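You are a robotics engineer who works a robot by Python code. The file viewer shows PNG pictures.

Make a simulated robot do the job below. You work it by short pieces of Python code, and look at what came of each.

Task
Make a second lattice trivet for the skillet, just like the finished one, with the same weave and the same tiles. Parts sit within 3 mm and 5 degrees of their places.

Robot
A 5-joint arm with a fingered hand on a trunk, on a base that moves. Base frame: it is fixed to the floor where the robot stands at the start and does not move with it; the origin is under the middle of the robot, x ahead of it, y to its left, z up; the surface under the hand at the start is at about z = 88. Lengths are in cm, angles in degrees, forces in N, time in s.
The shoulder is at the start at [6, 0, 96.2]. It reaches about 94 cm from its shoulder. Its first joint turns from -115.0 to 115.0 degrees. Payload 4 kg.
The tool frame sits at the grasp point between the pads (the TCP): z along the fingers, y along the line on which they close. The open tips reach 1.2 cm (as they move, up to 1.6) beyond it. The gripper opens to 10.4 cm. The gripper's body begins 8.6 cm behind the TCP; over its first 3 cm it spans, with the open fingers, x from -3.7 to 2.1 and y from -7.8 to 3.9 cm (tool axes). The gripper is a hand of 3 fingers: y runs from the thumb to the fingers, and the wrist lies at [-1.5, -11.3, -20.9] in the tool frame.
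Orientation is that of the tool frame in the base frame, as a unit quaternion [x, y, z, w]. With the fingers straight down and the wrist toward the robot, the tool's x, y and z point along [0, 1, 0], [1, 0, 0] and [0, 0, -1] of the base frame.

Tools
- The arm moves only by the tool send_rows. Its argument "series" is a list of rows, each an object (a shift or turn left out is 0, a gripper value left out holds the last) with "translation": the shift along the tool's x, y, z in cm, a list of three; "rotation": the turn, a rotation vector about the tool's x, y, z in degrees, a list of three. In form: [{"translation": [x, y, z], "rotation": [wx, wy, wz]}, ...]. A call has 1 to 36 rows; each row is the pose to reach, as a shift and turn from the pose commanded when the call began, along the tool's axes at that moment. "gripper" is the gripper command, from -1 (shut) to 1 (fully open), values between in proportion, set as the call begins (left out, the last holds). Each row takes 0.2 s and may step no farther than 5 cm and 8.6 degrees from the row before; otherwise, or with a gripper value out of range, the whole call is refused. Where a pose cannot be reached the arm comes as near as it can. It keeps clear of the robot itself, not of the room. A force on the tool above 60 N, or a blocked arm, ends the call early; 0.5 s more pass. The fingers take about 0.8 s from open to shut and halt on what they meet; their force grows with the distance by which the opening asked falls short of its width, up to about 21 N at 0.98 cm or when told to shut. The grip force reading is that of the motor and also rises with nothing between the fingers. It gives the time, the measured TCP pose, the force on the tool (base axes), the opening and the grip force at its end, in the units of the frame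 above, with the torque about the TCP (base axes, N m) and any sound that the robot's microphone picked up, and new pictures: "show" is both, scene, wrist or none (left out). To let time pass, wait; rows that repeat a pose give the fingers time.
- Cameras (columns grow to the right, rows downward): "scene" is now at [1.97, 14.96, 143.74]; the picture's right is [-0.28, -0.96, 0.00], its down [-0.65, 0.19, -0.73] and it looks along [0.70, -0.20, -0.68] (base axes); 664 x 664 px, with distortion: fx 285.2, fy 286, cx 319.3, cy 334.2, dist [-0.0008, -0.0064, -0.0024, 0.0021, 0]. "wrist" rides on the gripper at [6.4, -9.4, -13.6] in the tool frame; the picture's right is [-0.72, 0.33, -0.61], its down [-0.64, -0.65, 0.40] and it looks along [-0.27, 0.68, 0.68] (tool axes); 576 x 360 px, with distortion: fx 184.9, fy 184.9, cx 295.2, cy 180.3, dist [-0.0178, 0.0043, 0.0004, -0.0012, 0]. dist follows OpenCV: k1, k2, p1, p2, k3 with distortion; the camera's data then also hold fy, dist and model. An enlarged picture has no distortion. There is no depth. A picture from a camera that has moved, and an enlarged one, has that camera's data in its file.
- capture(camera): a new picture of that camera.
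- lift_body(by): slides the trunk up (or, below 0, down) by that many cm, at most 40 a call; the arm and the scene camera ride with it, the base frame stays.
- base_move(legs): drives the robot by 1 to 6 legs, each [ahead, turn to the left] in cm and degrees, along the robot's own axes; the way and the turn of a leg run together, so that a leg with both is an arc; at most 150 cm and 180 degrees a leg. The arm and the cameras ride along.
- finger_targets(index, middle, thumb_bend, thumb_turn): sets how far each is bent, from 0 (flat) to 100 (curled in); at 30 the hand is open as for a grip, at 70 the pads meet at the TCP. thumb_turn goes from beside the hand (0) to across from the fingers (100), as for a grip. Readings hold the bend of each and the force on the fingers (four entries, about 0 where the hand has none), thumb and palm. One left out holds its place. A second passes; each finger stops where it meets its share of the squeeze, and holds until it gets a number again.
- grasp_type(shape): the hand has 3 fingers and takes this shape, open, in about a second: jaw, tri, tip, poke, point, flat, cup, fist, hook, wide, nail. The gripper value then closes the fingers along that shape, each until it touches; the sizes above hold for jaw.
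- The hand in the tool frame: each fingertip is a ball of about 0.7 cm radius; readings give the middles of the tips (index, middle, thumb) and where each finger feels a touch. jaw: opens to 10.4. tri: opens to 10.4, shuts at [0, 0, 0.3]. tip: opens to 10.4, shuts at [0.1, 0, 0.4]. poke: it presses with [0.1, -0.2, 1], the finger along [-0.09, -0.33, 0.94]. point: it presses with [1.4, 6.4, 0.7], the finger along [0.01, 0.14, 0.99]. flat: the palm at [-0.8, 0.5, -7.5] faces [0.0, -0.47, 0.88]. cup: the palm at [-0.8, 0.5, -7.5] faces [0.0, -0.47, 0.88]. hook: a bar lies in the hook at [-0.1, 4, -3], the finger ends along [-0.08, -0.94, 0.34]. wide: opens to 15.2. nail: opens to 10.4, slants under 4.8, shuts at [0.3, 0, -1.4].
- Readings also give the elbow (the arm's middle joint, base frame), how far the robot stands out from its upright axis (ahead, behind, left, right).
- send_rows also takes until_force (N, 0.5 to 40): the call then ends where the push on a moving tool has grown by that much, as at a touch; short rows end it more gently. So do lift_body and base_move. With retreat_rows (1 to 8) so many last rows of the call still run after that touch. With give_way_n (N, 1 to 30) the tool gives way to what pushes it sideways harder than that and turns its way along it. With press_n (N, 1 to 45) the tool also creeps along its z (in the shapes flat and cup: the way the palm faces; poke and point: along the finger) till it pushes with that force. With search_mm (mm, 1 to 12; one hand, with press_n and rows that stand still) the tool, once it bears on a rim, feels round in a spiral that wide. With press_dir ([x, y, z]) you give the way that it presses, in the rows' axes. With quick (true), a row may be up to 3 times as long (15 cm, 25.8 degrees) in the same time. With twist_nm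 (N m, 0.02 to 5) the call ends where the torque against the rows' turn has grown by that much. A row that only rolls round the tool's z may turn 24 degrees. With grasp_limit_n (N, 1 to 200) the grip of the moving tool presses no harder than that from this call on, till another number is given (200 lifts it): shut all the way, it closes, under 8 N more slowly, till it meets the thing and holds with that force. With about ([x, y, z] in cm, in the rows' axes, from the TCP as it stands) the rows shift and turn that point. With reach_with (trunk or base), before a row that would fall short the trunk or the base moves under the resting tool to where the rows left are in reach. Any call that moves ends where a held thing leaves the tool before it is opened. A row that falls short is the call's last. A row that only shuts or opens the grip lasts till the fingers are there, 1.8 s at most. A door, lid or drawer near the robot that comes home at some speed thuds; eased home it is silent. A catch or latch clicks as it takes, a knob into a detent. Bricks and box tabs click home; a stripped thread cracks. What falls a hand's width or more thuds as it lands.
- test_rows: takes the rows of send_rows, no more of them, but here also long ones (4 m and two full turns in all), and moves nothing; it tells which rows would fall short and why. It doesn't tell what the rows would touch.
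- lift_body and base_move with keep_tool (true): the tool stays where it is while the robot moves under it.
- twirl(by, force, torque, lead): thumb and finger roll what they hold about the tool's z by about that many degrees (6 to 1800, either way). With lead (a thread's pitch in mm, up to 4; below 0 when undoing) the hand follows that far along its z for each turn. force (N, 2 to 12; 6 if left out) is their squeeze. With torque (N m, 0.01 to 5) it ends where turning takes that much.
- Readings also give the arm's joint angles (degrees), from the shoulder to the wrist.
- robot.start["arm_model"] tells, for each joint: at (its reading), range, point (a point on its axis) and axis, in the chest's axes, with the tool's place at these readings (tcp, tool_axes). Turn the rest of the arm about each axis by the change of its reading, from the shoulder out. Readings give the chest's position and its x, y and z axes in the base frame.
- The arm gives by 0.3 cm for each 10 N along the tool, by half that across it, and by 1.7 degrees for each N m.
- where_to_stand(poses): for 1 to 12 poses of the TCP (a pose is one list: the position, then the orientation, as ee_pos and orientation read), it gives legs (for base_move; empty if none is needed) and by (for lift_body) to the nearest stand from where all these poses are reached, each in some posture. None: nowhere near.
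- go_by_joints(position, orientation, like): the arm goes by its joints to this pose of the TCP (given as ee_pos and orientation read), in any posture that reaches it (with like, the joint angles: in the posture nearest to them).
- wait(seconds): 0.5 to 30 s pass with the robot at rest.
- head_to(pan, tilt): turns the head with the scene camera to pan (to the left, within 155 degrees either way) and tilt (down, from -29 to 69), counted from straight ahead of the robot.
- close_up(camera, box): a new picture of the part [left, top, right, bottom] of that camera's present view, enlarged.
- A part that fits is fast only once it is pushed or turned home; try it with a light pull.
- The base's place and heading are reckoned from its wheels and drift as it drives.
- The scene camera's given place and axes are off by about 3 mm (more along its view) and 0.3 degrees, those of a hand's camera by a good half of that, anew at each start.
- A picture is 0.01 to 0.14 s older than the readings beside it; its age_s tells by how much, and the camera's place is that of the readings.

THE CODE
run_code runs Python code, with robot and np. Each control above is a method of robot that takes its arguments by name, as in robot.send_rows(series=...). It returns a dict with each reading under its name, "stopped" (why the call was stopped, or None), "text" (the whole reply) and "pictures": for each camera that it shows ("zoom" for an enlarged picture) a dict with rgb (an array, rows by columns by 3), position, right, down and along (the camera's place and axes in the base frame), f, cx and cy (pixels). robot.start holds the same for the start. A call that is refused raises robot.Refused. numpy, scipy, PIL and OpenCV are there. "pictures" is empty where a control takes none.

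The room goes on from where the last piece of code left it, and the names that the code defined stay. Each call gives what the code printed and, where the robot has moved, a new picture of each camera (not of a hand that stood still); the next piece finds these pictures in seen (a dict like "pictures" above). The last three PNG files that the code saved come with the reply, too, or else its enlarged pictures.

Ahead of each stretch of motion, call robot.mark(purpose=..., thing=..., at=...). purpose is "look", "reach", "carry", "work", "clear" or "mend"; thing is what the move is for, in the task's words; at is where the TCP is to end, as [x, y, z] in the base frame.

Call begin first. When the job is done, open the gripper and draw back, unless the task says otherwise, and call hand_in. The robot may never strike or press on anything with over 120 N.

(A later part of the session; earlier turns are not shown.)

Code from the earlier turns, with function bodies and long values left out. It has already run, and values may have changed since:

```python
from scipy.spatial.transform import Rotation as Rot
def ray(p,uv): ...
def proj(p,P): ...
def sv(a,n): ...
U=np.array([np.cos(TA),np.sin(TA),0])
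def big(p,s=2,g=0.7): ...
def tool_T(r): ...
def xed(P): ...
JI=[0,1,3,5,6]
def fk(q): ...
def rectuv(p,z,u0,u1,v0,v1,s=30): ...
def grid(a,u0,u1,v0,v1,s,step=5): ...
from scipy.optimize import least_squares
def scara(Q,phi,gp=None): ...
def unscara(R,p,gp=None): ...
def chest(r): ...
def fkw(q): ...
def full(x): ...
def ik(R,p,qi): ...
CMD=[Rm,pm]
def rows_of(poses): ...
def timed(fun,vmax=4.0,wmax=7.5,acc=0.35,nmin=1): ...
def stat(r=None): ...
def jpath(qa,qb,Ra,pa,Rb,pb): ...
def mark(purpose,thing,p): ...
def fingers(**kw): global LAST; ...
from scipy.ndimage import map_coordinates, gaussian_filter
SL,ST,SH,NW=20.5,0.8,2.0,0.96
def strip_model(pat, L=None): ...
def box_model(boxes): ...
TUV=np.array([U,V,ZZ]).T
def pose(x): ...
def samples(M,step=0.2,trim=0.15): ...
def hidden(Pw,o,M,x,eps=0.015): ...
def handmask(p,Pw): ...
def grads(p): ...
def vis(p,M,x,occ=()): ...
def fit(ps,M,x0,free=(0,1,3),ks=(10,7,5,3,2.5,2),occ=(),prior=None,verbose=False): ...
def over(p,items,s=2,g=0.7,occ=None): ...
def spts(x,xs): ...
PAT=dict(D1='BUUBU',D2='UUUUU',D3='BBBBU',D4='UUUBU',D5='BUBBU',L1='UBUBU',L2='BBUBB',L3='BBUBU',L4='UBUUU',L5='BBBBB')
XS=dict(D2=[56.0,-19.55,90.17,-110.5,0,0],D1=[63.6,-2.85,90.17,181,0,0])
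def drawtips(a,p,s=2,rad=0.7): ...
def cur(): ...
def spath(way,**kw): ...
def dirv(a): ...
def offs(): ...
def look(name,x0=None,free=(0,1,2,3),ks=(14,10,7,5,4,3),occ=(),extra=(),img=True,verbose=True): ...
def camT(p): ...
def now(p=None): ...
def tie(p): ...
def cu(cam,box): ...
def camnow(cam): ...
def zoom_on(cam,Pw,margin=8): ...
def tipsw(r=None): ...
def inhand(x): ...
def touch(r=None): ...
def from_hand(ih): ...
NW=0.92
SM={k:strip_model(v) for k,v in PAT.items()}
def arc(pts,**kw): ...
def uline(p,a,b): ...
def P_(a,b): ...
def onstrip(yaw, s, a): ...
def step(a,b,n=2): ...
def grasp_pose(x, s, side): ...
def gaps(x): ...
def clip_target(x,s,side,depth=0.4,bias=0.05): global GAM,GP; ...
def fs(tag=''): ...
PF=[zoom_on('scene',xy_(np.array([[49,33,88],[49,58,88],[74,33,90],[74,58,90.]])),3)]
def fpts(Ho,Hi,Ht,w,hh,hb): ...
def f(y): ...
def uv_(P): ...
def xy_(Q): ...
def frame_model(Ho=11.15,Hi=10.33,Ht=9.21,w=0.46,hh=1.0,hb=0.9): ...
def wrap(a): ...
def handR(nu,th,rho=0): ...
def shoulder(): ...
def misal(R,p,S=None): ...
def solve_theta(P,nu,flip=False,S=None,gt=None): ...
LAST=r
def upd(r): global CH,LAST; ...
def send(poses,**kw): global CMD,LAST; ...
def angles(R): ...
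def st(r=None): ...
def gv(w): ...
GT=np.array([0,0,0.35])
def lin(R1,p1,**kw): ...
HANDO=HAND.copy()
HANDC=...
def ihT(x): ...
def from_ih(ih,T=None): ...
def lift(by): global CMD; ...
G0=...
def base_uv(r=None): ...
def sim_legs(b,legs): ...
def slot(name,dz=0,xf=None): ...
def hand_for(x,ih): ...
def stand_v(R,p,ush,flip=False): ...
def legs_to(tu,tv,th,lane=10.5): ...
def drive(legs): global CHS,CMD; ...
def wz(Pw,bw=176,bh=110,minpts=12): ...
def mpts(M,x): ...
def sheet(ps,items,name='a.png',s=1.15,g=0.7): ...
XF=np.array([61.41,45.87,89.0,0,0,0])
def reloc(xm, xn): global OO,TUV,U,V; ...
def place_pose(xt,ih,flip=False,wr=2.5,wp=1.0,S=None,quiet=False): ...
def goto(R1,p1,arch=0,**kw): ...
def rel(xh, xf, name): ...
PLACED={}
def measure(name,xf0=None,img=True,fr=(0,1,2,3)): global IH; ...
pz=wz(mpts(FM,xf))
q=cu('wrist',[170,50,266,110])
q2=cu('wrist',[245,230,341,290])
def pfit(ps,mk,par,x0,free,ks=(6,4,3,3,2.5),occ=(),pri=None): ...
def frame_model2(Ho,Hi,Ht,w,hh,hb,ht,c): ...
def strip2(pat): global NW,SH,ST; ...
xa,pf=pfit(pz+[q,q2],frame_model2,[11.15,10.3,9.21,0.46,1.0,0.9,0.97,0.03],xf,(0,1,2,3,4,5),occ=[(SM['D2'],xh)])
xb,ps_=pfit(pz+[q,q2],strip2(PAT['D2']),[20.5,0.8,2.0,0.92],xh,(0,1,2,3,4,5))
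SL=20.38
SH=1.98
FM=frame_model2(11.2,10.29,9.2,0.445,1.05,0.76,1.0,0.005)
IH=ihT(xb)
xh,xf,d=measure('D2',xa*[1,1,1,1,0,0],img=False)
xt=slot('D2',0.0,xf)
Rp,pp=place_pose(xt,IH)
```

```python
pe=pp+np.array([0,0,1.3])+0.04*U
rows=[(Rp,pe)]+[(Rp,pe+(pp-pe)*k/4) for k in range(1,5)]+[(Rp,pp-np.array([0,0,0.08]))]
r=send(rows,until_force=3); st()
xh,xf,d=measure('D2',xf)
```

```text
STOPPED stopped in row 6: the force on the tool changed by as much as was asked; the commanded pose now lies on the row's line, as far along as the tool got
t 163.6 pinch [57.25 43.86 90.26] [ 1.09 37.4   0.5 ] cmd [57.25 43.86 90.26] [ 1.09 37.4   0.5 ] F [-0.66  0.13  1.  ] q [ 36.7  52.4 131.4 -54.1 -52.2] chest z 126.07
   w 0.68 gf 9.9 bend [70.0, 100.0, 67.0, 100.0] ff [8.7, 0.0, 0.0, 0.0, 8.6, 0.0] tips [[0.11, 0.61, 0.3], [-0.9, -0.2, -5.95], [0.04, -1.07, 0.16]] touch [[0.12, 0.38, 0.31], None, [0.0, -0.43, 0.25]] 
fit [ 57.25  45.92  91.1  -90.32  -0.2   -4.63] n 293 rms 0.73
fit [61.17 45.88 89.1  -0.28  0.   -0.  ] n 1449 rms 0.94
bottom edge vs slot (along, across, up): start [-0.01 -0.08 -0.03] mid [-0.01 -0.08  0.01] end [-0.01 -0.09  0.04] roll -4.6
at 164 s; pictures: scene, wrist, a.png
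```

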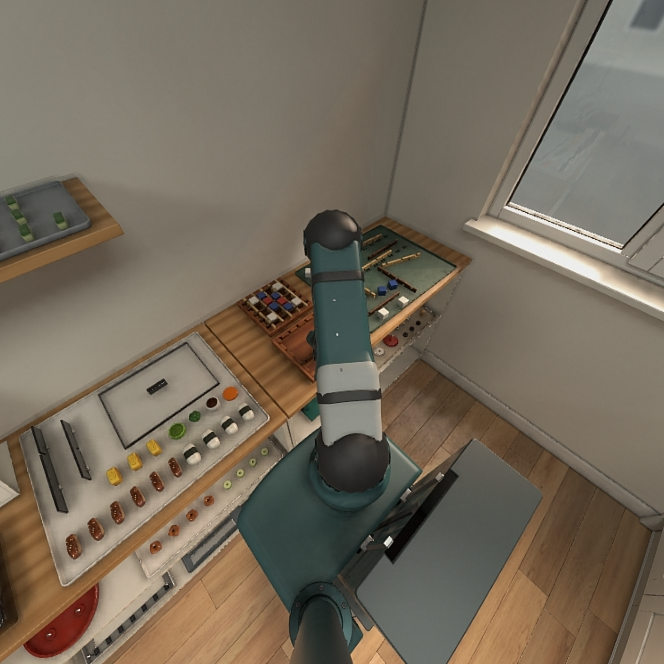

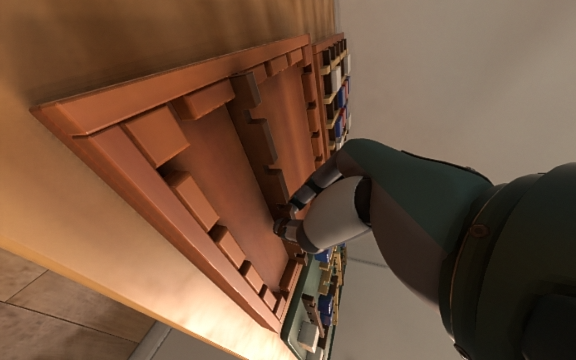

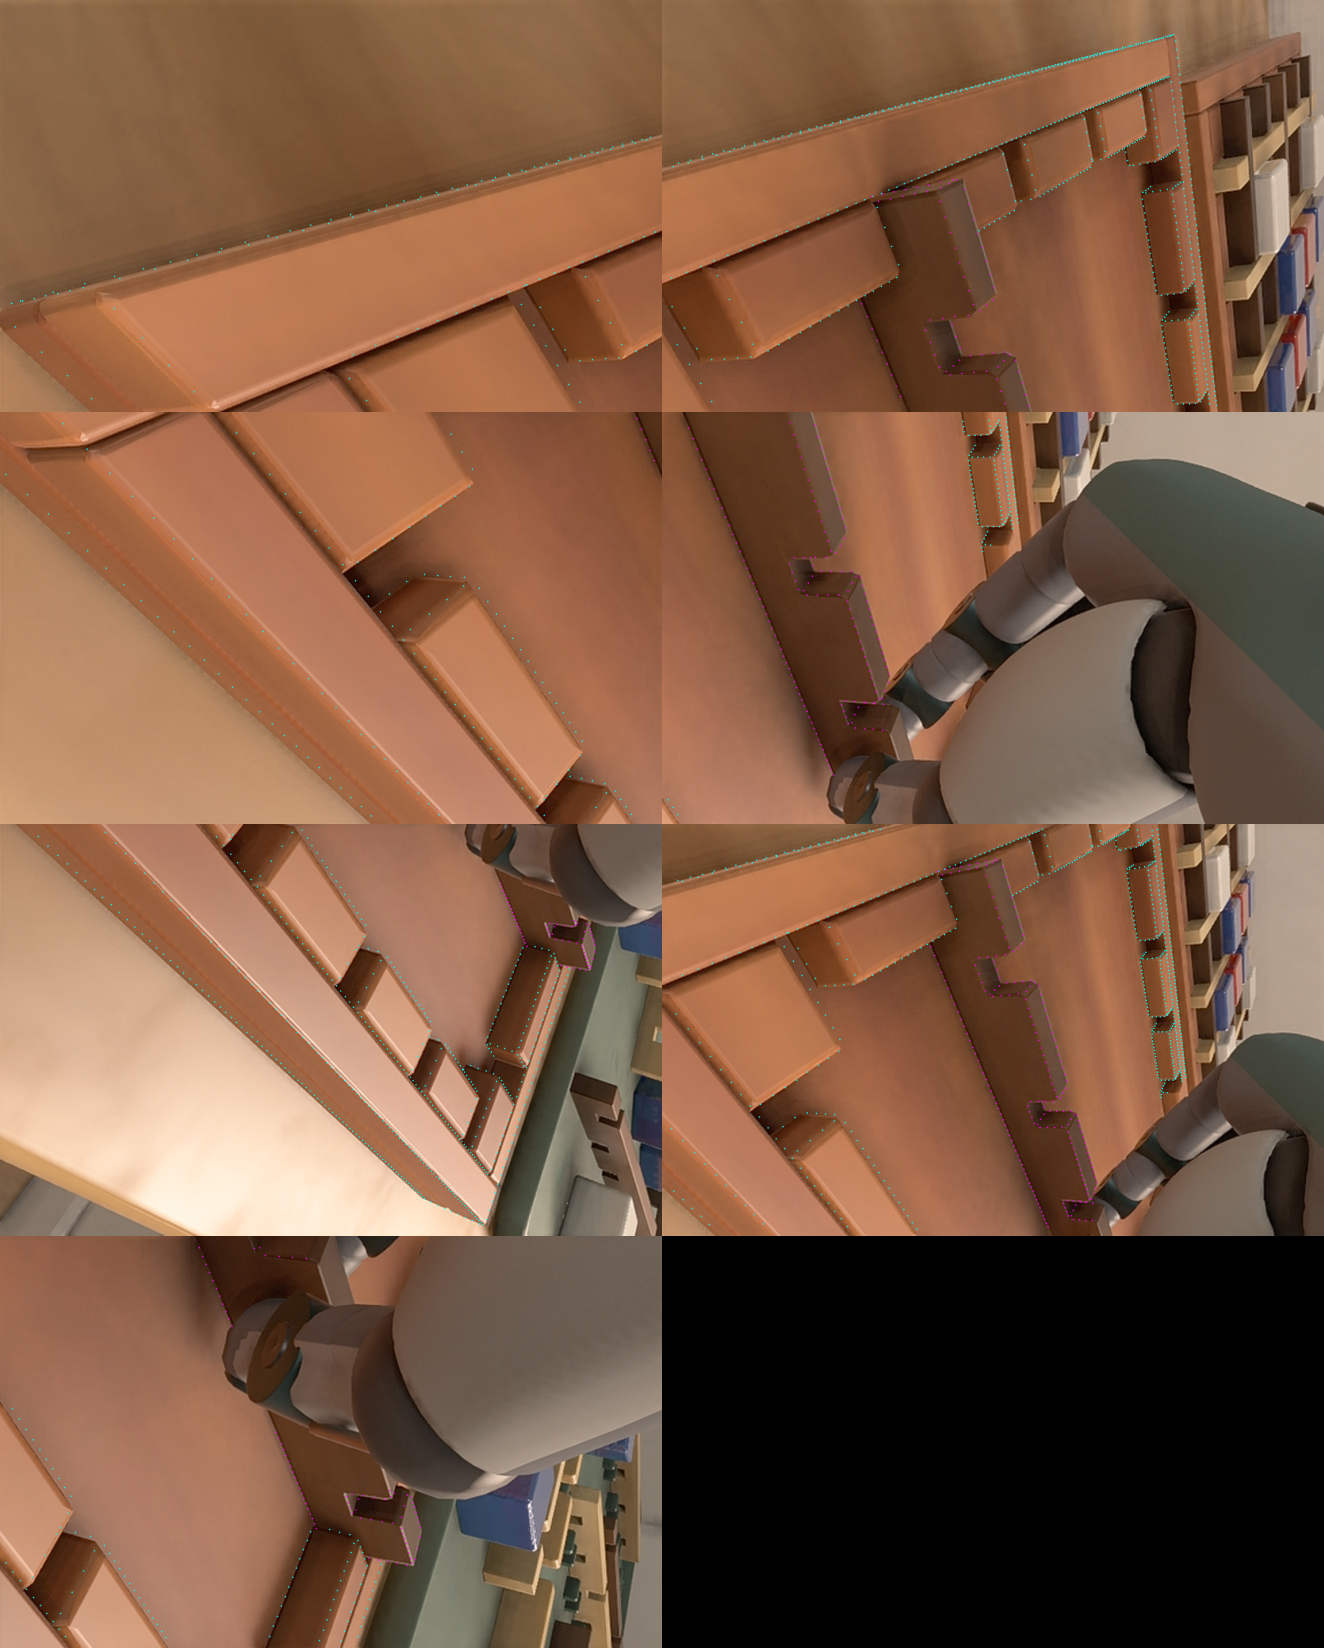

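```python
import re
def send(poses,**kw):
    global LAST,CMD
    while len(poses):
        part,poses=poses[:36],poses[36:]
        r=robot.send_rows(series=rows_of(part),**kw); upd(r)
        if r['stopped']:
            print('STOPPED',r['stopped'][:90]); m=re.search(r'row (\d+)',r['stopped'])
            if m and "row's line" in r['stopped']:
                k=int(m.group(1))-1; A=CMD if k==0 else part[k-1]; Bk=part[k]; d=Bk[1]-A[1]; s=np.clip((tool_T(r)[1]-A[1])@d/max(d@d,1e-9),0,1)
                CMD=[A[0]@Rot.from_rotvec(s*Rot.from_matrix(A[0].T@Bk[0]).as_rotvec()).as_matrix(),A[1]+s*d]
            else: CMD=list(tool_T(r))
            break
        CMD=list(part[-1])
    return r
CMD=[Rp,pp.copy()]
def fitF(xf0,occ,fr=(0,1,2,3),img=None):
    pz=wz(mpts(FM,xf0)); occ=list(occ)+[(SM[n],slot(n,0,xf0)) for n in PLACED]
    xf=fit(pz,FM,xf0,free=(0,1,3),ks=(22,16,12),occ=occ); xf=fit(pz,FM,xf,free=fr,ks=(10,7,5,4,3),occ=occ,verbose=True); return xf,pz
def measure(name,xf0=None,img=True,fr=(0,1,2,3)):
    global IH
    xf0=XF if xf0 is None else xf0
    xh,pa,pb=look(name,from_ih(IH),free=(0,1,2,3,4,5),img=False,occ=[(FM,xf0)]+[(SM[n],slot(n,0,xf0)) for n in PLACED]); IH=ihT(xh)
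    xf,pz=fitF(xf0,[(SM[name],xh)],fr)
    if img: sheet([pa,pb]+pz[:4],[(FM,xf),(SM[name],xh)])
    return xh,xf,rel(xh,xf,name)
mark('clear','dark strip',CMD[1]+np.array([0,0,4]))
r=send([CMD,CMD],gripper=gv(2.3)); st(); HAND=HANDO
pf_=cu('wrist',[255,120,415,260]); sv(drawtips(big(pf_,2),pf_),'b.png'); Tf=[CMD[0].copy(),CMD[1].copy()]
PLACED['D2']=1
xf,pz=fitF(XF,[]); xd=fit(pz,SM['D2'],slot('D2',0,xf),free=(0,1,2,3,4,5),ks=(8,5,3,3),occ=[(FM,xf)],verbose=True); rel(xd,xf,'D2'); sheet(pz[:4],[(FM,xf),(SM['D2'],xd)])
```

```text
t 165.0 pinch [57.25 43.85 90.23] [ 1.09 37.4   0.5 ] cmd [57.54 43.86 90.18] [ 1.36 37.42  0.5 ] F [ 0.06 -0.11  0.32] q [ 36.7  52.5 131.4 -54.1 -52.2] chest z 126.07
   w 2.34 gf 0.0 bend [61.0, 94.0, 62.0, 100.0] ff [0.1, 0.0, 0.0, 0.0, 0.0, 0.0] tips [[0.01, 1.92, 0.41], [-0.91, -0.39, -4.75], [0.0, -1.94, 0.3]] touch None 
fit [61.39 45.91 89.07  0.06  0.    0.  ] n 1432 rms 0.83
fit [ 57.41  45.91  91.03 -90.04  -0.35  -0.96] n 182 rms 0.76
bottom edge vs slot (along, across, up): start [ 0.01  0.01 -0.09] mid [ 0.01 -0.01 -0.03] end [ 0.01 -0.03  0.03] roll -1.0
at 165 s; pictures: scene, wrist, b.png, a.png
```

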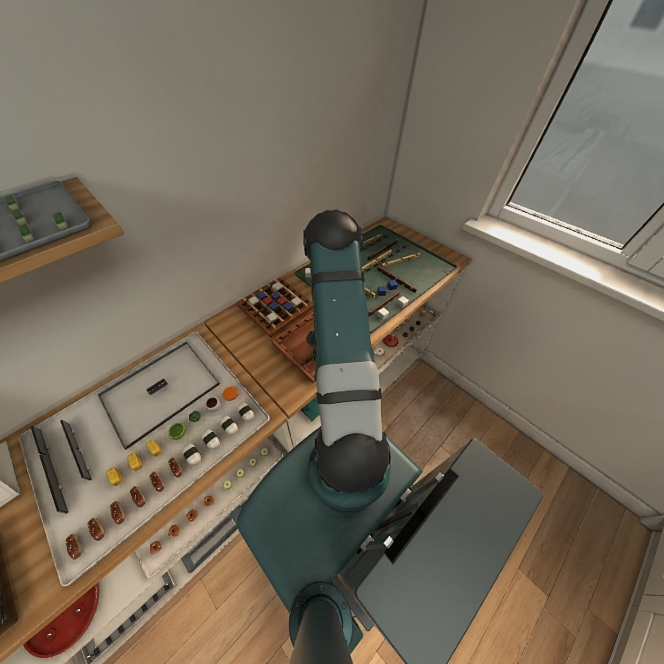

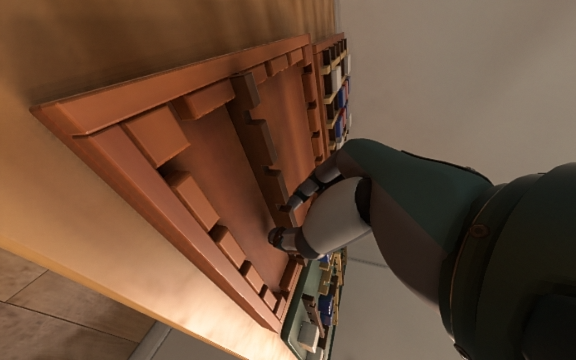

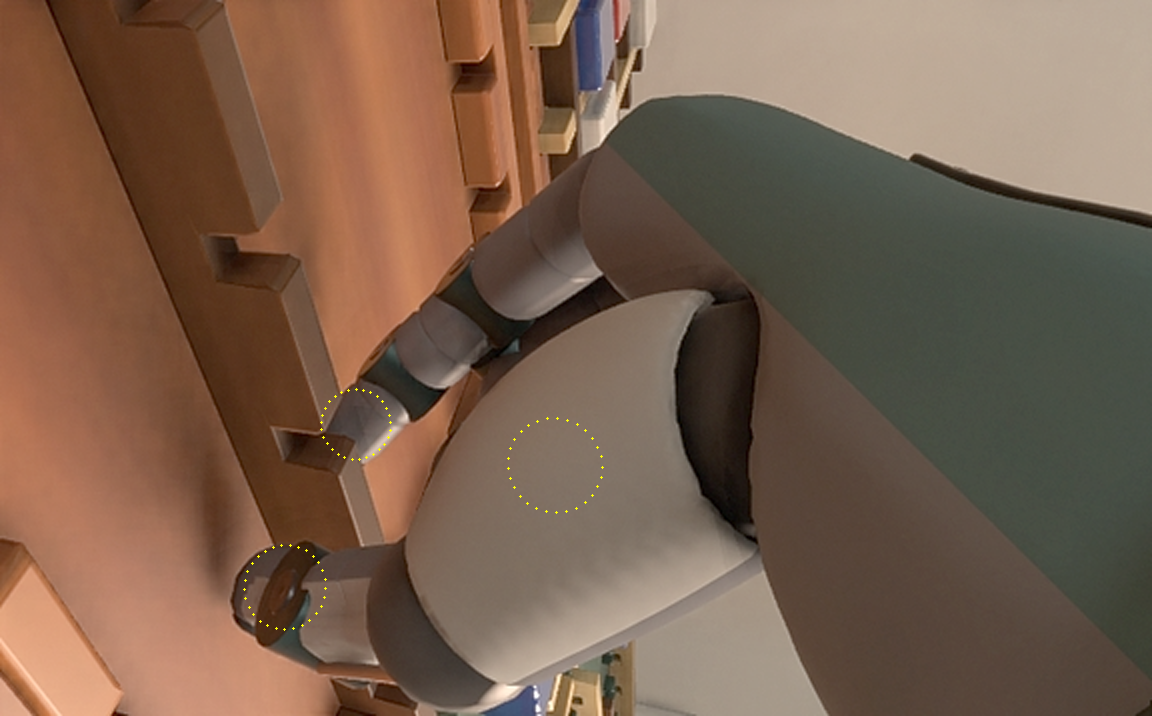

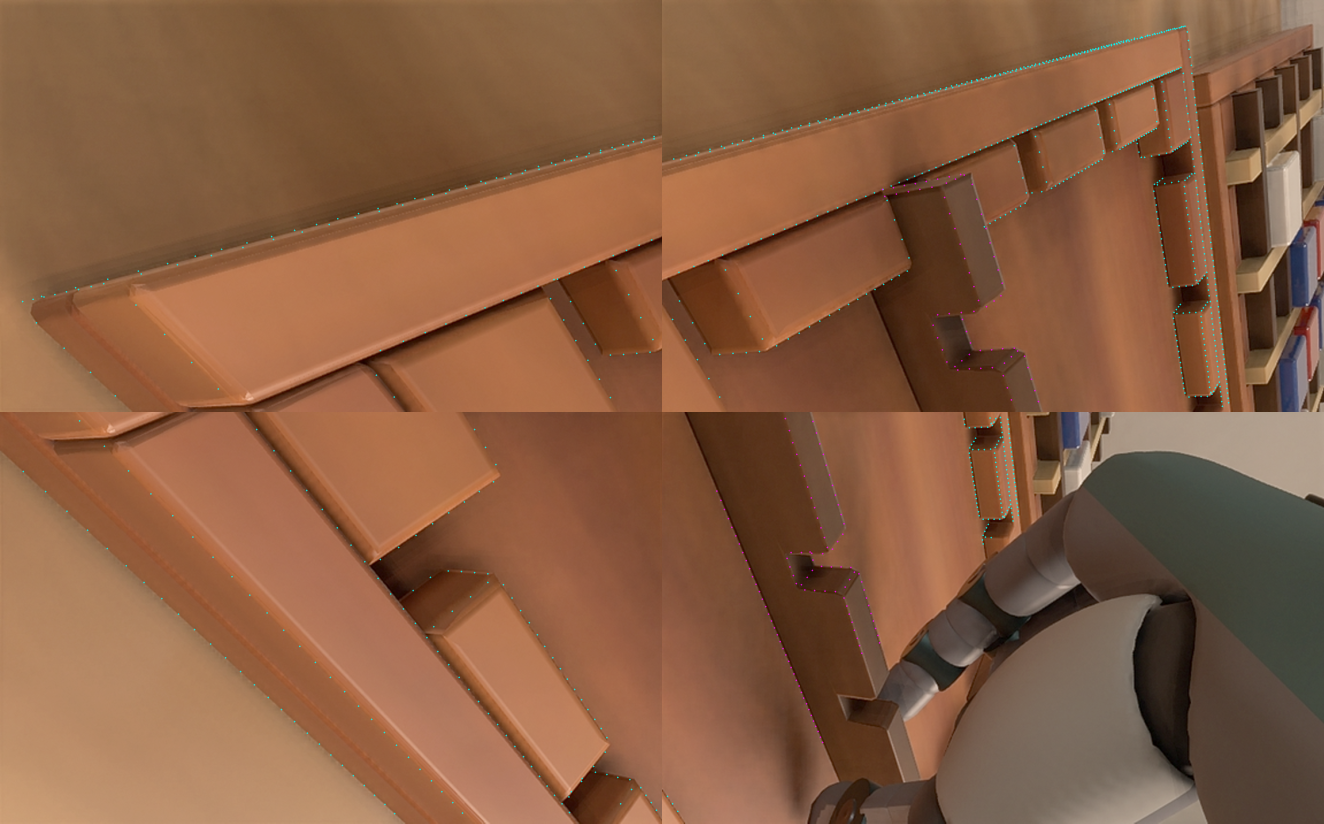

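```python
def toolpt(p,px,xt,T):
    d=T[0].T@ray(p,[(np.array(px)+.5)/2-.5])[0]; o=T[0].T@(np.array(p['position'])-T[1]); return o+d*(xt-o[0])/d[0]
for nm,px,xs in [('tip',(356,424),[0,0.1]),('DIP',(405,382),[0.1,0.3]),('PIP',(487,300),[0.3,0.6]),('MCP',(640,195),[0.6,1.0]),('mid prox',(565,320),[-1.1]),('mid PIP',(495,380),[-1.1]),('mid dist',(455,455),[-1.0]),('thumb IP',(305,597),[0]),('thumb MCP',(440,620),[0]),('thumb tip',(275,590),[0])]:
    print(nm,[toolpt(pf_,px,x_,Tf).round(2).tolist() for x_ in xs])
q=cu('wrist',[285,160,365,225]); sv(big(q,2,0.5),'a.png')
```

```text
tip [[0.0, 1.96, 0.45], [0.1, 1.78, 0.23]]
DIP [[0.1, 2.34, -1.05], [0.3, 1.96, -1.44]]
PIP [[0.3, 3.23, -3.22], [0.6, 2.6, -3.73]]
MCP [[0.6, 3.07, -6.98], [1.0, 2.21, -7.44]]
mid prox [[-1.1, 3.67, -3.79]]
mid PIP [[-1.1, 2.87, -2.19]]
mid dist [[-1.0, 1.01, -1.88]]
thumb IP [[0.0, -2.34, -0.57]]
thumb MCP [[0.0, -3.54, -4.41]]
thumb tip [[0.0, -1.92, 0.64]]
at 165 s; pictures: a.png
```

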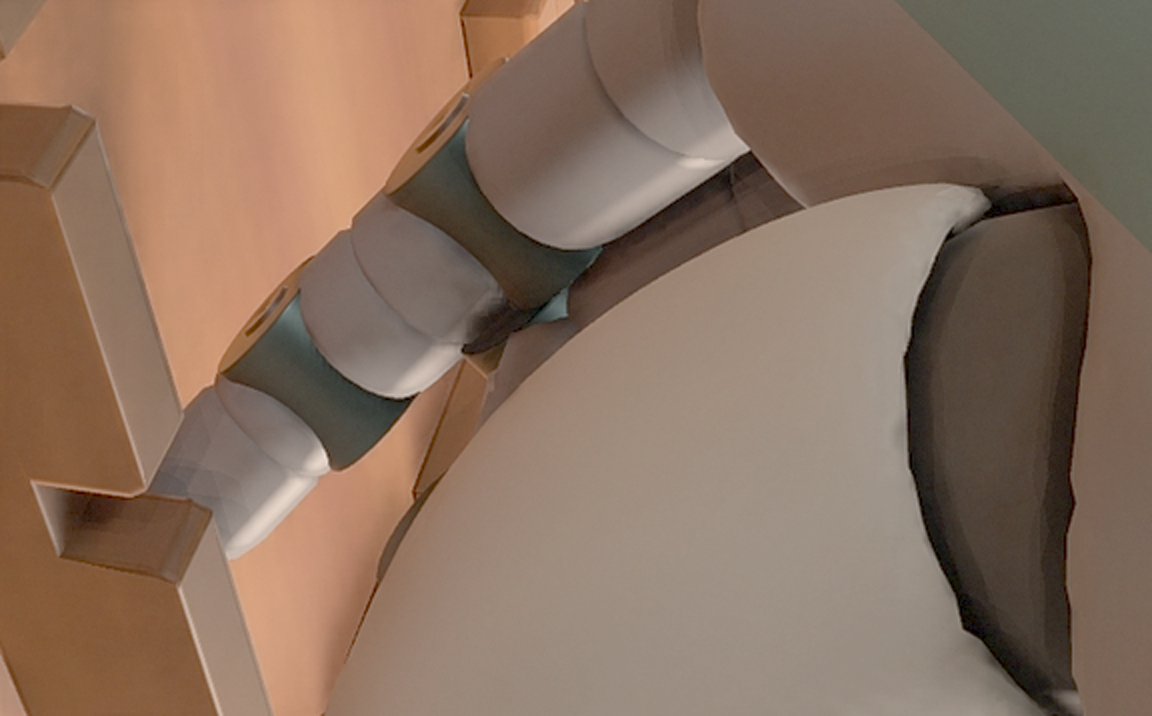

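```python
for n in G0: XS[n][2]=90.13; XS[n][0]+=0.05; XS[n][1]-=0.05
def grip_on(x,s,side,depth=0.8,flip=False,S=None,dy=0):
    # side +1: tool y along the strip's +Y
    Ro,t=pose(x); P=t+Ro@np.array([s,dy,-depth]); return solve_theta(P,x[3]+90*side,flip,S)
th,Rg,pg=grip_on(XS['L4'],2,+1,0.7); print(th,angles(Rg),uv_(pg),ik(Rg,pg,[54,90,0,40,0,0,45]),ik(Rg,pg+[0,0,2.6],[54,90,0,40,0,0,45]))
def via(T0,R1,p1,up=2.5,h=3.0,down=0.0,q_from=None,q_to=None):
    # rise, travel by the joints with an arch, and come down; one smooth curve
    Ra,pa=T0; Z=np.array([0,0,1.])
    qa,_=ik(Ra,pa+up*Z,LAST['joint angles'] if q_from is None else q_from); qb,e=ik(R1,p1+down*Z,qa if q_to is None else q_to)
    if e>0.05: print('IK error',e,qb)
    f=jpath(qa,qb,Ra,pa+up*Z,R1,p1+down*Z); sm=lambda t:(lambda u:u*u*(3-2*u))(np.clip(t,0,1))
    a=0.12 if up else 0; b=0.12 if down else 0
    def g(s):
        m=sm((s-a*0.6)/(1-0.6*a-0.6*b)); R,p=f(m)
        return R,p+Z*(h*np.sin(np.pi*m)-(up*(1-np.clip(s/a,0,1))**1.5 if up else 0)-(down*np.clip((s-1+b)/b,0,1)**1.5 if down else 0))
    return g
HP=np.array([[0,2,0.45,.7],[0,-2,.3,.8],[-1.1,2.9,-2.5,.9],[6.4,-9.4,-13.6,2.8],[-1.5,-11.3,-20.9,5],[2.1,3.9,-8.6,0.5],[-3.7,3.9,-8.6,.5],[-3.7,-7.8,-8.6,.5],[2.1,-7.8,-8.6,.5]])
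def chk(path,ih=None,every=2):
    q=np.array(LAST['joint angles'],float); worst=0
    for k,(R,p) in enumerate(path):
        q,e=ik(R,p,q); worst=max(worst,e); low=(HP[:,:3]@R.T+p)[:,2]-HP[:,3]
        if k%every==0 or k==len(path)-1:
            ex=''
            if ih is not None:
                Ro=R@ih[0]; t=p+R@ih[1]; ex='ends %s'%uv_(np.array([t+Ro@np.array([s_,0,-2]) for s_ in(-10.2,10.2)])).round(1).tolist()
            print(k,uv_(p).round(1),angles(R).round(0),'low %.1f(%d)'%(low.min(),low.argmin()),q[JI].round(0),'e%.2f'%e,ex)
    print('rows',len(path),'worst ik %.2f'%worst)
path=timed(via(CMD,Rg,pg+[0,0,2.6],up=3,h=2),vmax=4.2,wmax=8); chk(path)
```

```text
-29.993093159305204 [-88.13 -29.99  -0.  ] [70.17 12.29 89.73] (array([53.38, 79.32,  0.  , 53.97,  0.  ,  0.48, 43.8 ]), np.float64(0.000734577485602793)) (array([53.38, 75.49,  0.  , 57.12,  0.  ,  1.15, 43.8 ]), np.float64(0.0007345774856006944))
0 [57.5 44.1 91.2] [ 1. 37.  0.] low 90.1(0) [ 37.  51. 132. -53. -52.] e0.00 
2 [59.2 42.1 93. ] [-4. 33. -2.] low 91.8(1) [ 38.  48. 129. -47. -46.] e0.00 
4 [62.3 37.6 92.2] [-17.  23.  -7.] low 90.9(1) [ 40.  51. 118. -38. -31.] e0.00 
6 [65.1 33.  91.9] [-30.  13. -10.] low 90.4(1) [ 43.  54. 107. -30. -17.] e0.00 
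8 [67.4 28.2 91.7] [-44.   2. -11.] low 90.2(1) [ 45.  59.  96. -23.  -3.] e0.00 
10 [69.  23.3 91.7] [-58.  -9. -10.] low 90.3(1) [ 48.  63.  84. -15.  11.] e0.00 
12 [70.  18.4 91.8] [-72. -19.  -7.] low 90.5(1) [50. 68. 73. -8. 26.] e0.00 
14 [70.3 13.9 92.2] [-84. -27.  -2.] low 91.0(1) [53. 74. 61. -1. 39.] e0.00 
16 [70.2 12.3 92.3] [-88. -30.  -0.] low 91.2(0) [53. 75. 57.  1. 44.] e0.00 
rows 17 worst ik 0.00
at 165 s; pictures: none, as the robot has not moved
```

```python
def via(T0,R1,p1,zt=96.0,up=2.2,down=0.0,q_from=None,q_to=None):
    Ra,pa=T0; Z=np.array([0,0,1.])
    qa,_=ik(Ra,pa*[1,1,0]+max(zt,pa[2])*Z,LAST['joint angles'] if q_from is None else q_from); qb,e=ik(R1,p1,qa if q_to is None else q_to)
    if e>0.05: print('IK error',e,qb)
    qa0,_=ik(Ra,pa,qa); f=jpath(qa0,qb,Ra,pa,R1,p1)
    sm=lambda t:(lambda u:u*u*(3-2*u))(np.clip(t,0,1))
    def tfor(frac): return 0 if frac<=0 else 0.3*(1-np.sqrt(max(0,1-min(frac,1))))
    a=tfor(up/max(zt-pa[2],1e-6)) if zt>pa[2] else 0; b=tfor(down/max(zt-p1[2],1e-6)) if zt>p1[2] else 0
    def g(s):
        R,p=f(sm((s-a*0.75)/(1-0.75*a-0.75*b)))
        z=zt+(pa[2]-zt)*(1-np.clip(s/0.3,0,1))**2+(p1[2]-zt)*np.clip((s-0.7)/0.3,0,1)**2
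        return R,np.array([p[0],p[1],z])
    return g
path=timed(via(CMD,Rg,pg+[0,0,2.6]),vmax=4.2,wmax=8); chk(path)
mark('reach','light strip',pg)
r=send(path); st()
x,pa,pb=look('L4',free=(0,1,2,3),ks=(24,16,10,6,4,3))
```

```text
0 [57.5 44.1 91.1] [ 1. 37.  0.] low 90.1(0) [ 37.  51. 132. -53. -52.] e0.00 
2 [58.8 42.5 95.2] [-3. 34. -2.] low 94.1(1) [ 38.  44. 131. -45. -47.] e0.00 
4 [61.8 38.3 96. ] [-15.  25.  -7.] low 94.7(1) [ 40.  44. 122. -36. -33.] e0.00 
6 [64.5 33.9 96. ] [-28.  15. -10.] low 94.6(1) [ 42.  47. 112. -28. -19.] e0.00 
8 [66.8 29.4 96. ] [-41.   4. -11.] low 94.5(1) [ 45.  51. 102. -21.  -6.] e0.00 
10 [68.5 24.7 96. ] [-55.  -6. -10.] low 94.5(1) [ 47.  56.  91. -15.   8.] e0.00 
12 [69.7 20.  96. ] [-68. -16.  -8.] low 94.6(1) [49. 61. 80. -8. 21.] e0.00 
14 [70.2 15.3 95.4] [-80. -25.  -4.] low 94.2(1) [52. 67. 68. -2. 35.] e0.00 
16 [70.2 12.4 93. ] [-88. -30.  -0.] low 91.9(0) [53. 74. 58.  1. 44.] e0.00 
17 [70.2 12.3 92.3] [-88. -30.  -0.] low 91.2(0) [53. 75. 57.  1. 44.] e0.00 
rows 18 worst ik 0.00
t 169.1 pinch [69.99 12.38 92.12] [-88.21 -29.89  -0.  ] cmd [70.35 12.29 92.03] [-88.13 -29.99  -0.  ] F [-0.56  0.15 -0.4 ] q [53.5 75.2 57.7  0.9 43.7] chest z 126.07
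   w 2.34 gf 0.0 bend [61.0, 93.0, 62.0, 100.0] ff [0.0, 0.0, 0.0, 0.0, 0.1, 0.1] tips [[0.01, 1.92, 0.41], [-0.91, -0.39, -4.75], [0.0, -1.94, 0.3]] touch None 
fit [ 72.44  12.59  90.19 181.77   0.     0.  ] n 255 rms 0.72
at 169 s; pictures: scene, wrist, a.png, b.png
```

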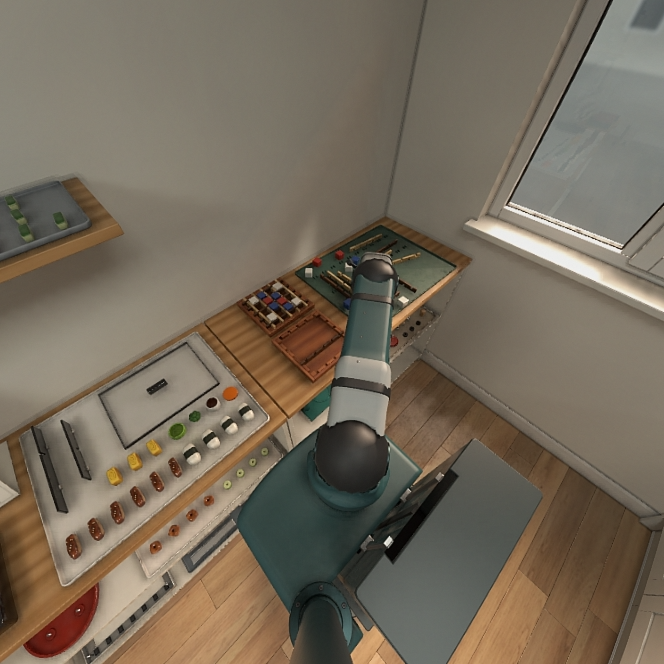

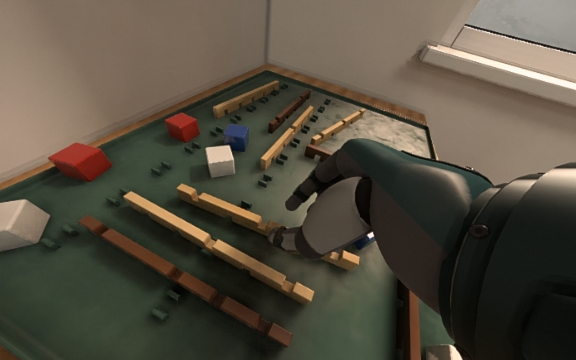

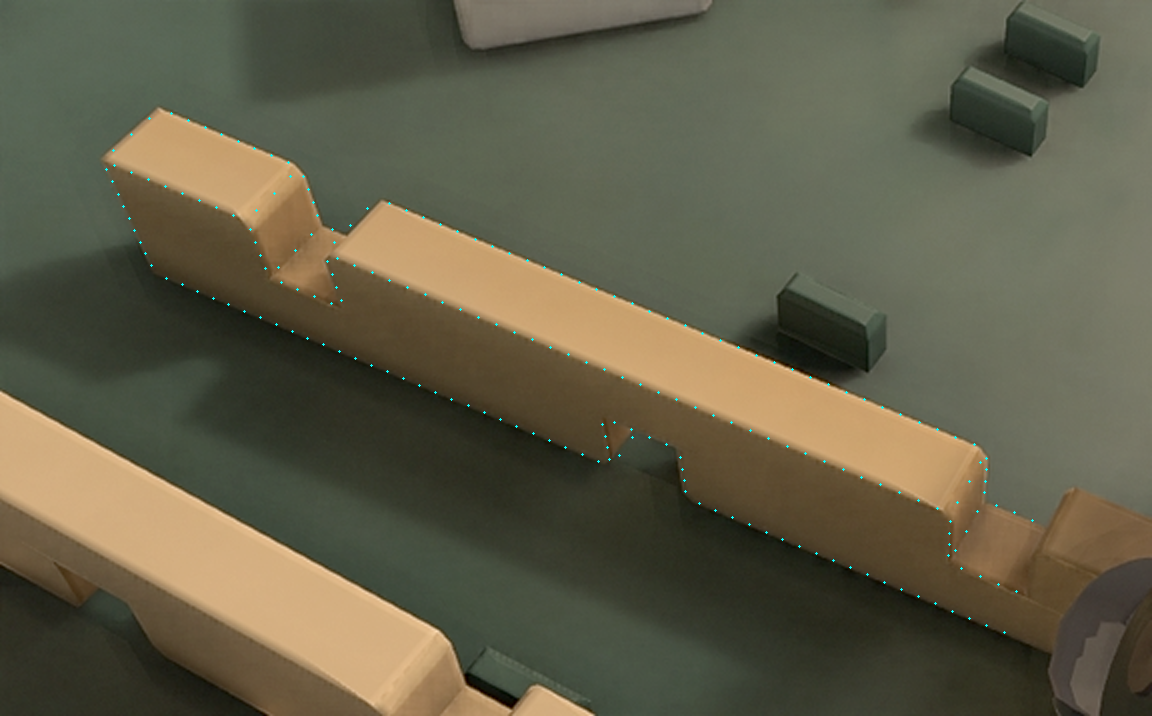

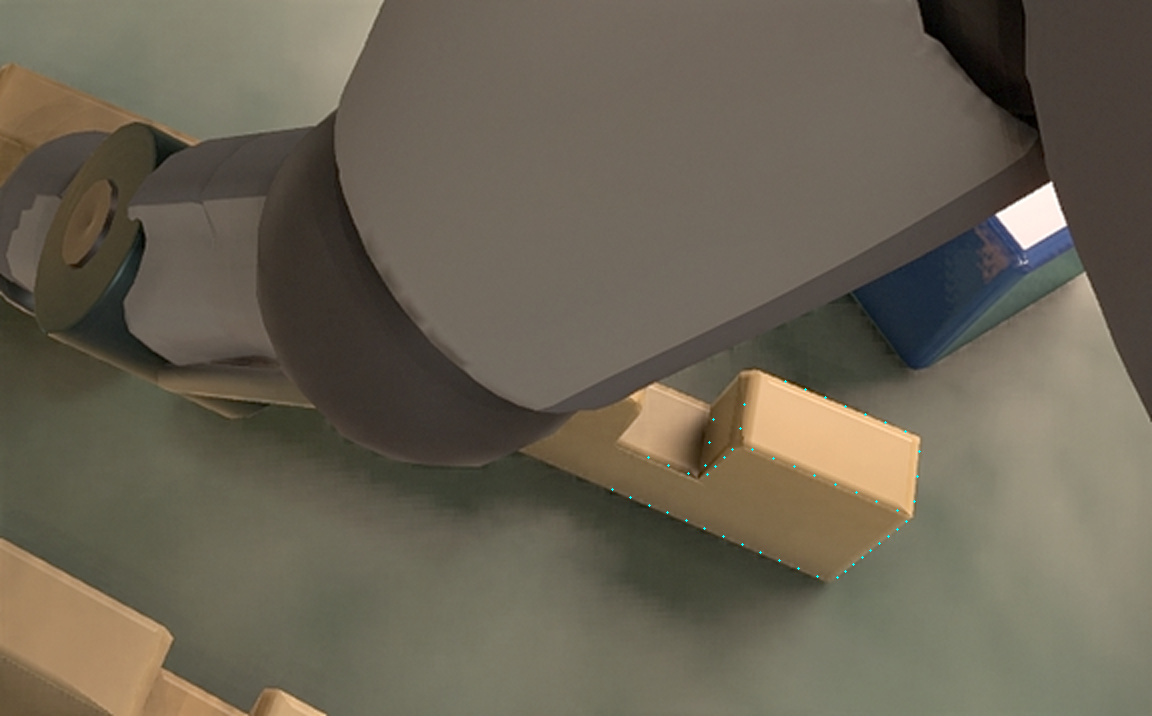

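```python
def pick(name,x,s,side,depth=0.75,flip=False,dy=0,force=10):
    global IH,HAND
    th,R,p=grip_on(x,s,side,depth,flip,dy=dy); print('theta %.1f'%th)
    r=send(lin(R,p,vmax=1.2,acc=0.7),until_force=4)
    if r['stopped']: st(); return False
    IH=ihT(x)
    r=send([CMD],gripper=-1,grasp_limit_n=force); st(); HAND=HANDC
    return 0.3<r['grip_width']<1.1
def rise(h,**kw): return send(lin(CMD[0],CMD[1]+np.array([0,0,h]),vmax=3,acc=0.3),**kw)
XS['L4']=x.copy()
ok=pick('L4',x,2,+1)
if ok:
    mark('carry','light strip',xy_([56,64,89.5]))
    r=rise(7); st()
    xh,pa,pb=look('L4',from_ih(IH),free=(0,1,2,3,4,5),ks=(24,16,10,6,4,3)); IH=ihT(xh)
```

```text
theta -30.3
t 172.1 pinch [70.25 12.5  89.59] [-87.98 -30.01  -0.05] cmd [70.44 12.53 89.44] [-88.23 -30.31  -0.  ] F [ 0.05 -0.05  0.27] q [53.3 78.8 54.9  0.1 43.8] chest z 126.07
   w 0.09 gf 10.1 bend [67.0, 97.0, 69.0, 100.0] ff [10.1, 0.0, 0.0, 0.0, 10.1, 0.0] tips [[0.13, 0.78, 0.47], [-0.9, -0.38, -5.34], [0.01, -0.89, 0.29]] touch [[0.08, 0.38, 0.43], None, [-0.01, -0.34, 0.3]]
at 172 s; pictures: scene, wrist
```

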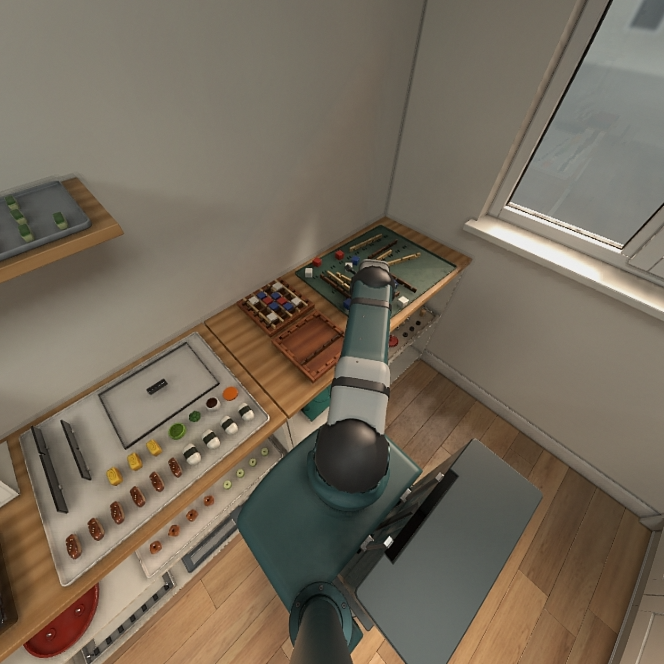

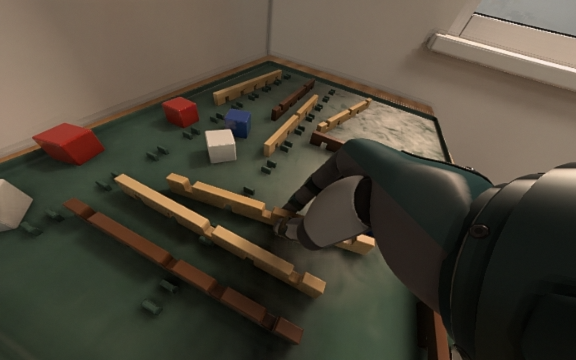

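```python
def held(r=None):
    r=r or LAST; t=r.get('touch')
    return bool(t and t[0] and t[2] and (t[0][1]-t[2][1])>0.45)
mark('carry','light strip',xy_([56,64,89.5]))
r=rise(7); st()
xh,pa,pb=look('L4',from_ih(IH),free=(0,1,2,3,4,5),ks=(24,16,10,6,4,3)); IH=ihT(xh)
```

```text
t 173.7 pinch [70.07 12.49 96.59] [-88.09 -30.01  -0.02] cmd [70.44 12.53 96.44] [-88.23 -30.31  -0.  ] F [ 0.56 -0.15  0.3 ] q [53.4 69.  62.1  2.6 43.8] chest z 126.07
   w 0.02 gf 9.8 bend [68.0, 100.0, 70.0, 100.0] ff [10.7, 0.1, 0.1, 0.1, 10.7, 0.1] tips [[0.16, 0.76, 0.47], [-0.84, -0.17, -5.91], [0.01, -0.89, 0.29]] touch [[0.14, 0.39, 0.35], None, [0.08, -0.32, 0.36]] 
fit [  72.27   12.56   97.31 -176.5     0.27    2.11] n 294 rms 0.63
at 174 s; pictures: scene, wrist, a.png, b.png
```

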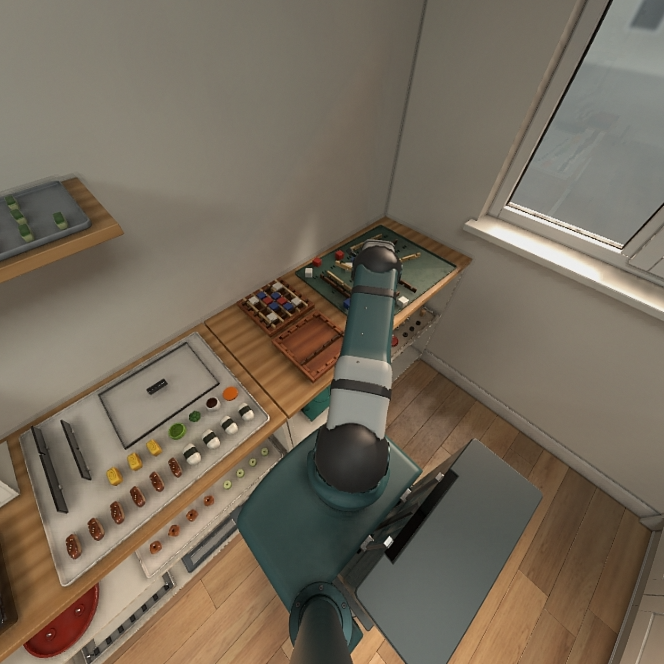

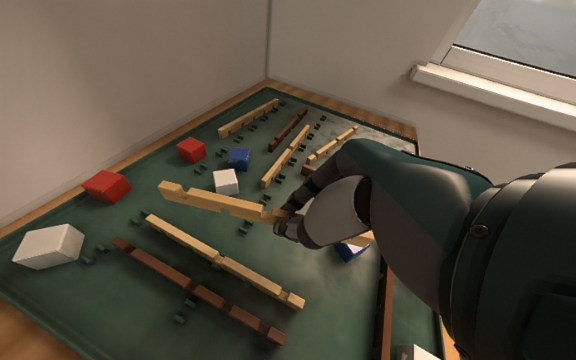

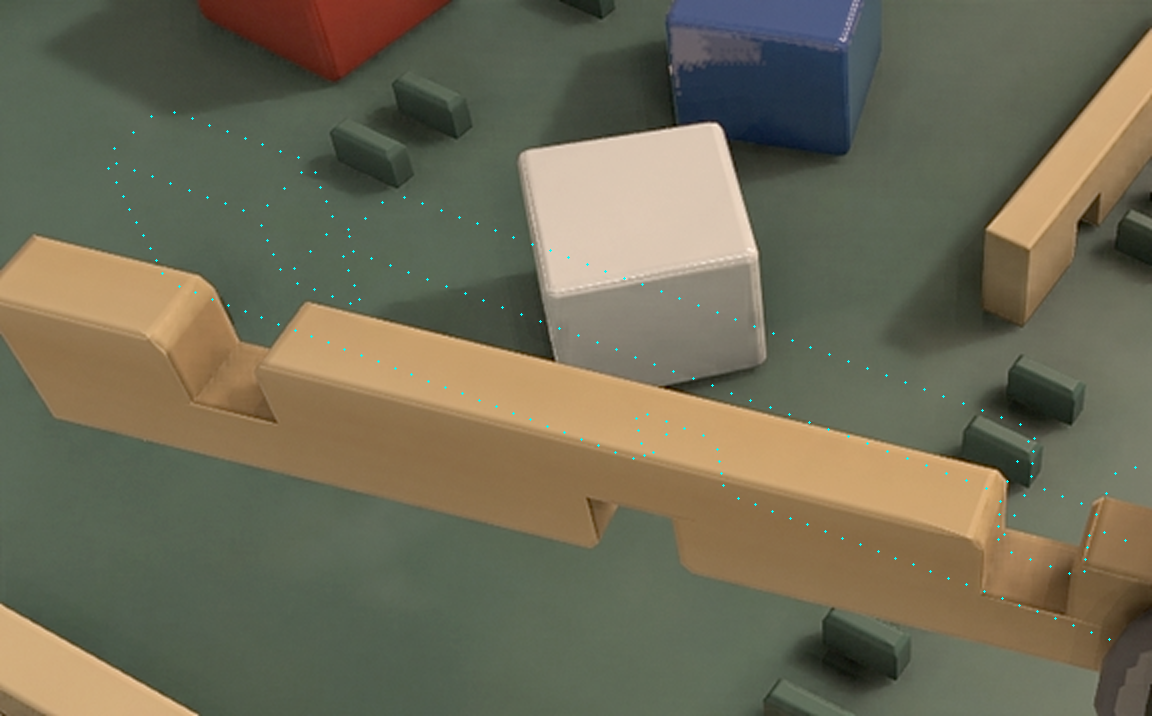

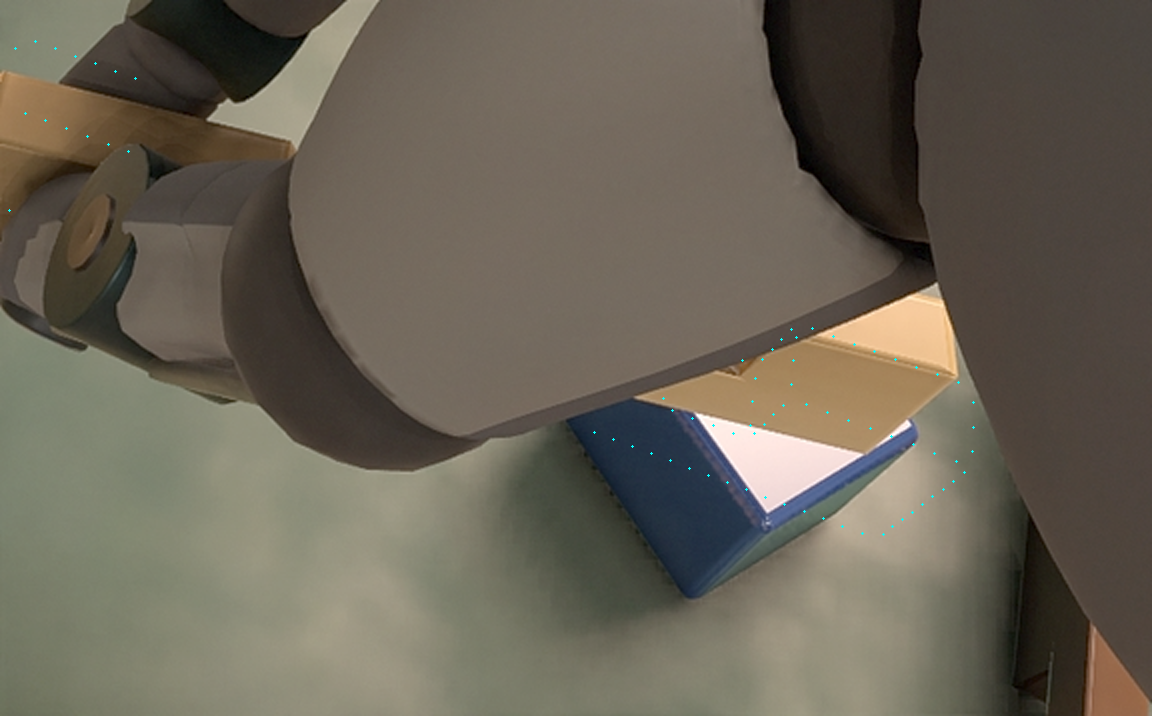

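```python
def findheld(name,ih=None,occ=(),img=True,rng=(24,14)):
    global IH
    x0=from_ih(IH if ih is None else ih); Ro,t=pose(x0); G=CMD[1]+CMD[0]@GT
    uv=proj(camnow('wrist'),spts(x0,[-10,10])); lo=np.clip(uv.min(0)-35,0,[556,340]); hi=np.clip(uv.max(0)+35,20,[576,360])
    p=cu('wrist',[*lo,*hi]); a=p['rgb'].astype('float32'); a=np.log(a+8)
    gx=np.stack([gaussian_filter(a[...,c],1.6,order=(0,1)) for c in range(3)]); gy=np.stack([gaussian_filter(a[...,c],1.6,order=(1,0)) for c in range(3)])
    P,D=vis(p,dict(SM[name],step=0.3),x0,occ); res=[]
    for ya in np.arange(-rng[0],rng[0]+.1,1.0):
        for pi in np.arange(-rng[1],rng[1]+.1,1.5):
            for ro in(-8,0,8):
                R2=Ro@Rot.from_euler('ZYX',[ya,pi,ro],degrees=True).as_matrix(); t2=G+R2@Ro.T@(t-G)
                A=proj(p,P@R2.T+t2); T=proj(p,(P+0.1*D)@R2.T+t2)-A; T/=np.linalg.norm(T,axis=1)[:,None]+1e-9
                i=np.clip(A.round().astype(int),0,[a.shape[1]-1,a.shape[0]-1])
                g=np.sqrt(((-gx[:,i[:,1],i[:,0]]*T[:,1]+gy[:,i[:,1],i[:,0]]*T[:,0])**2).sum(0)); g2=np.sqrt(((gx[:,i[:,1],i[:,0]]*T[:,0]+gy[:,i[:,1],i[:,0]]*T[:,1])**2).sum(0))
                res.append((np.mean(np.minimum(g,0.06)-np.minimum(g2,0.06)),ya,pi,ro,R2,t2))
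    res.sort(key=lambda z:-z[0]); s,ya,pi,ro,R2,t2=res[0]; print('search',round(s,4),ya,pi,ro)
    x=np.r_[uv_(t2),Rot.from_matrix(TUV.T@R2).as_euler('ZYX',degrees=True)]
    x=fit([p],SM[name],x,free=range(6),ks=(6,4,3),occ=occ,prior=[3,3,3,.1,.1,.3])
    x,pa,pb=look(name,x,free=(0,1,2,3,4,5),ks=(10,8,7,5,4,3),occ=occ,img=img); IH=ihT(x); return x
IH0=ihT(np.r_[XS['L4'][:2],XS['L4'][2]+7,XS['L4'][3:]])
xh=findheld('L4',IH0)
```

```text
search 0.0311 9.0 -2.0 0
fit [  72.29   12.94   97.14 -168.82   -0.04    0.53] n 262 rms 0.77
at 174 s; pictures: a.png, b.png
```

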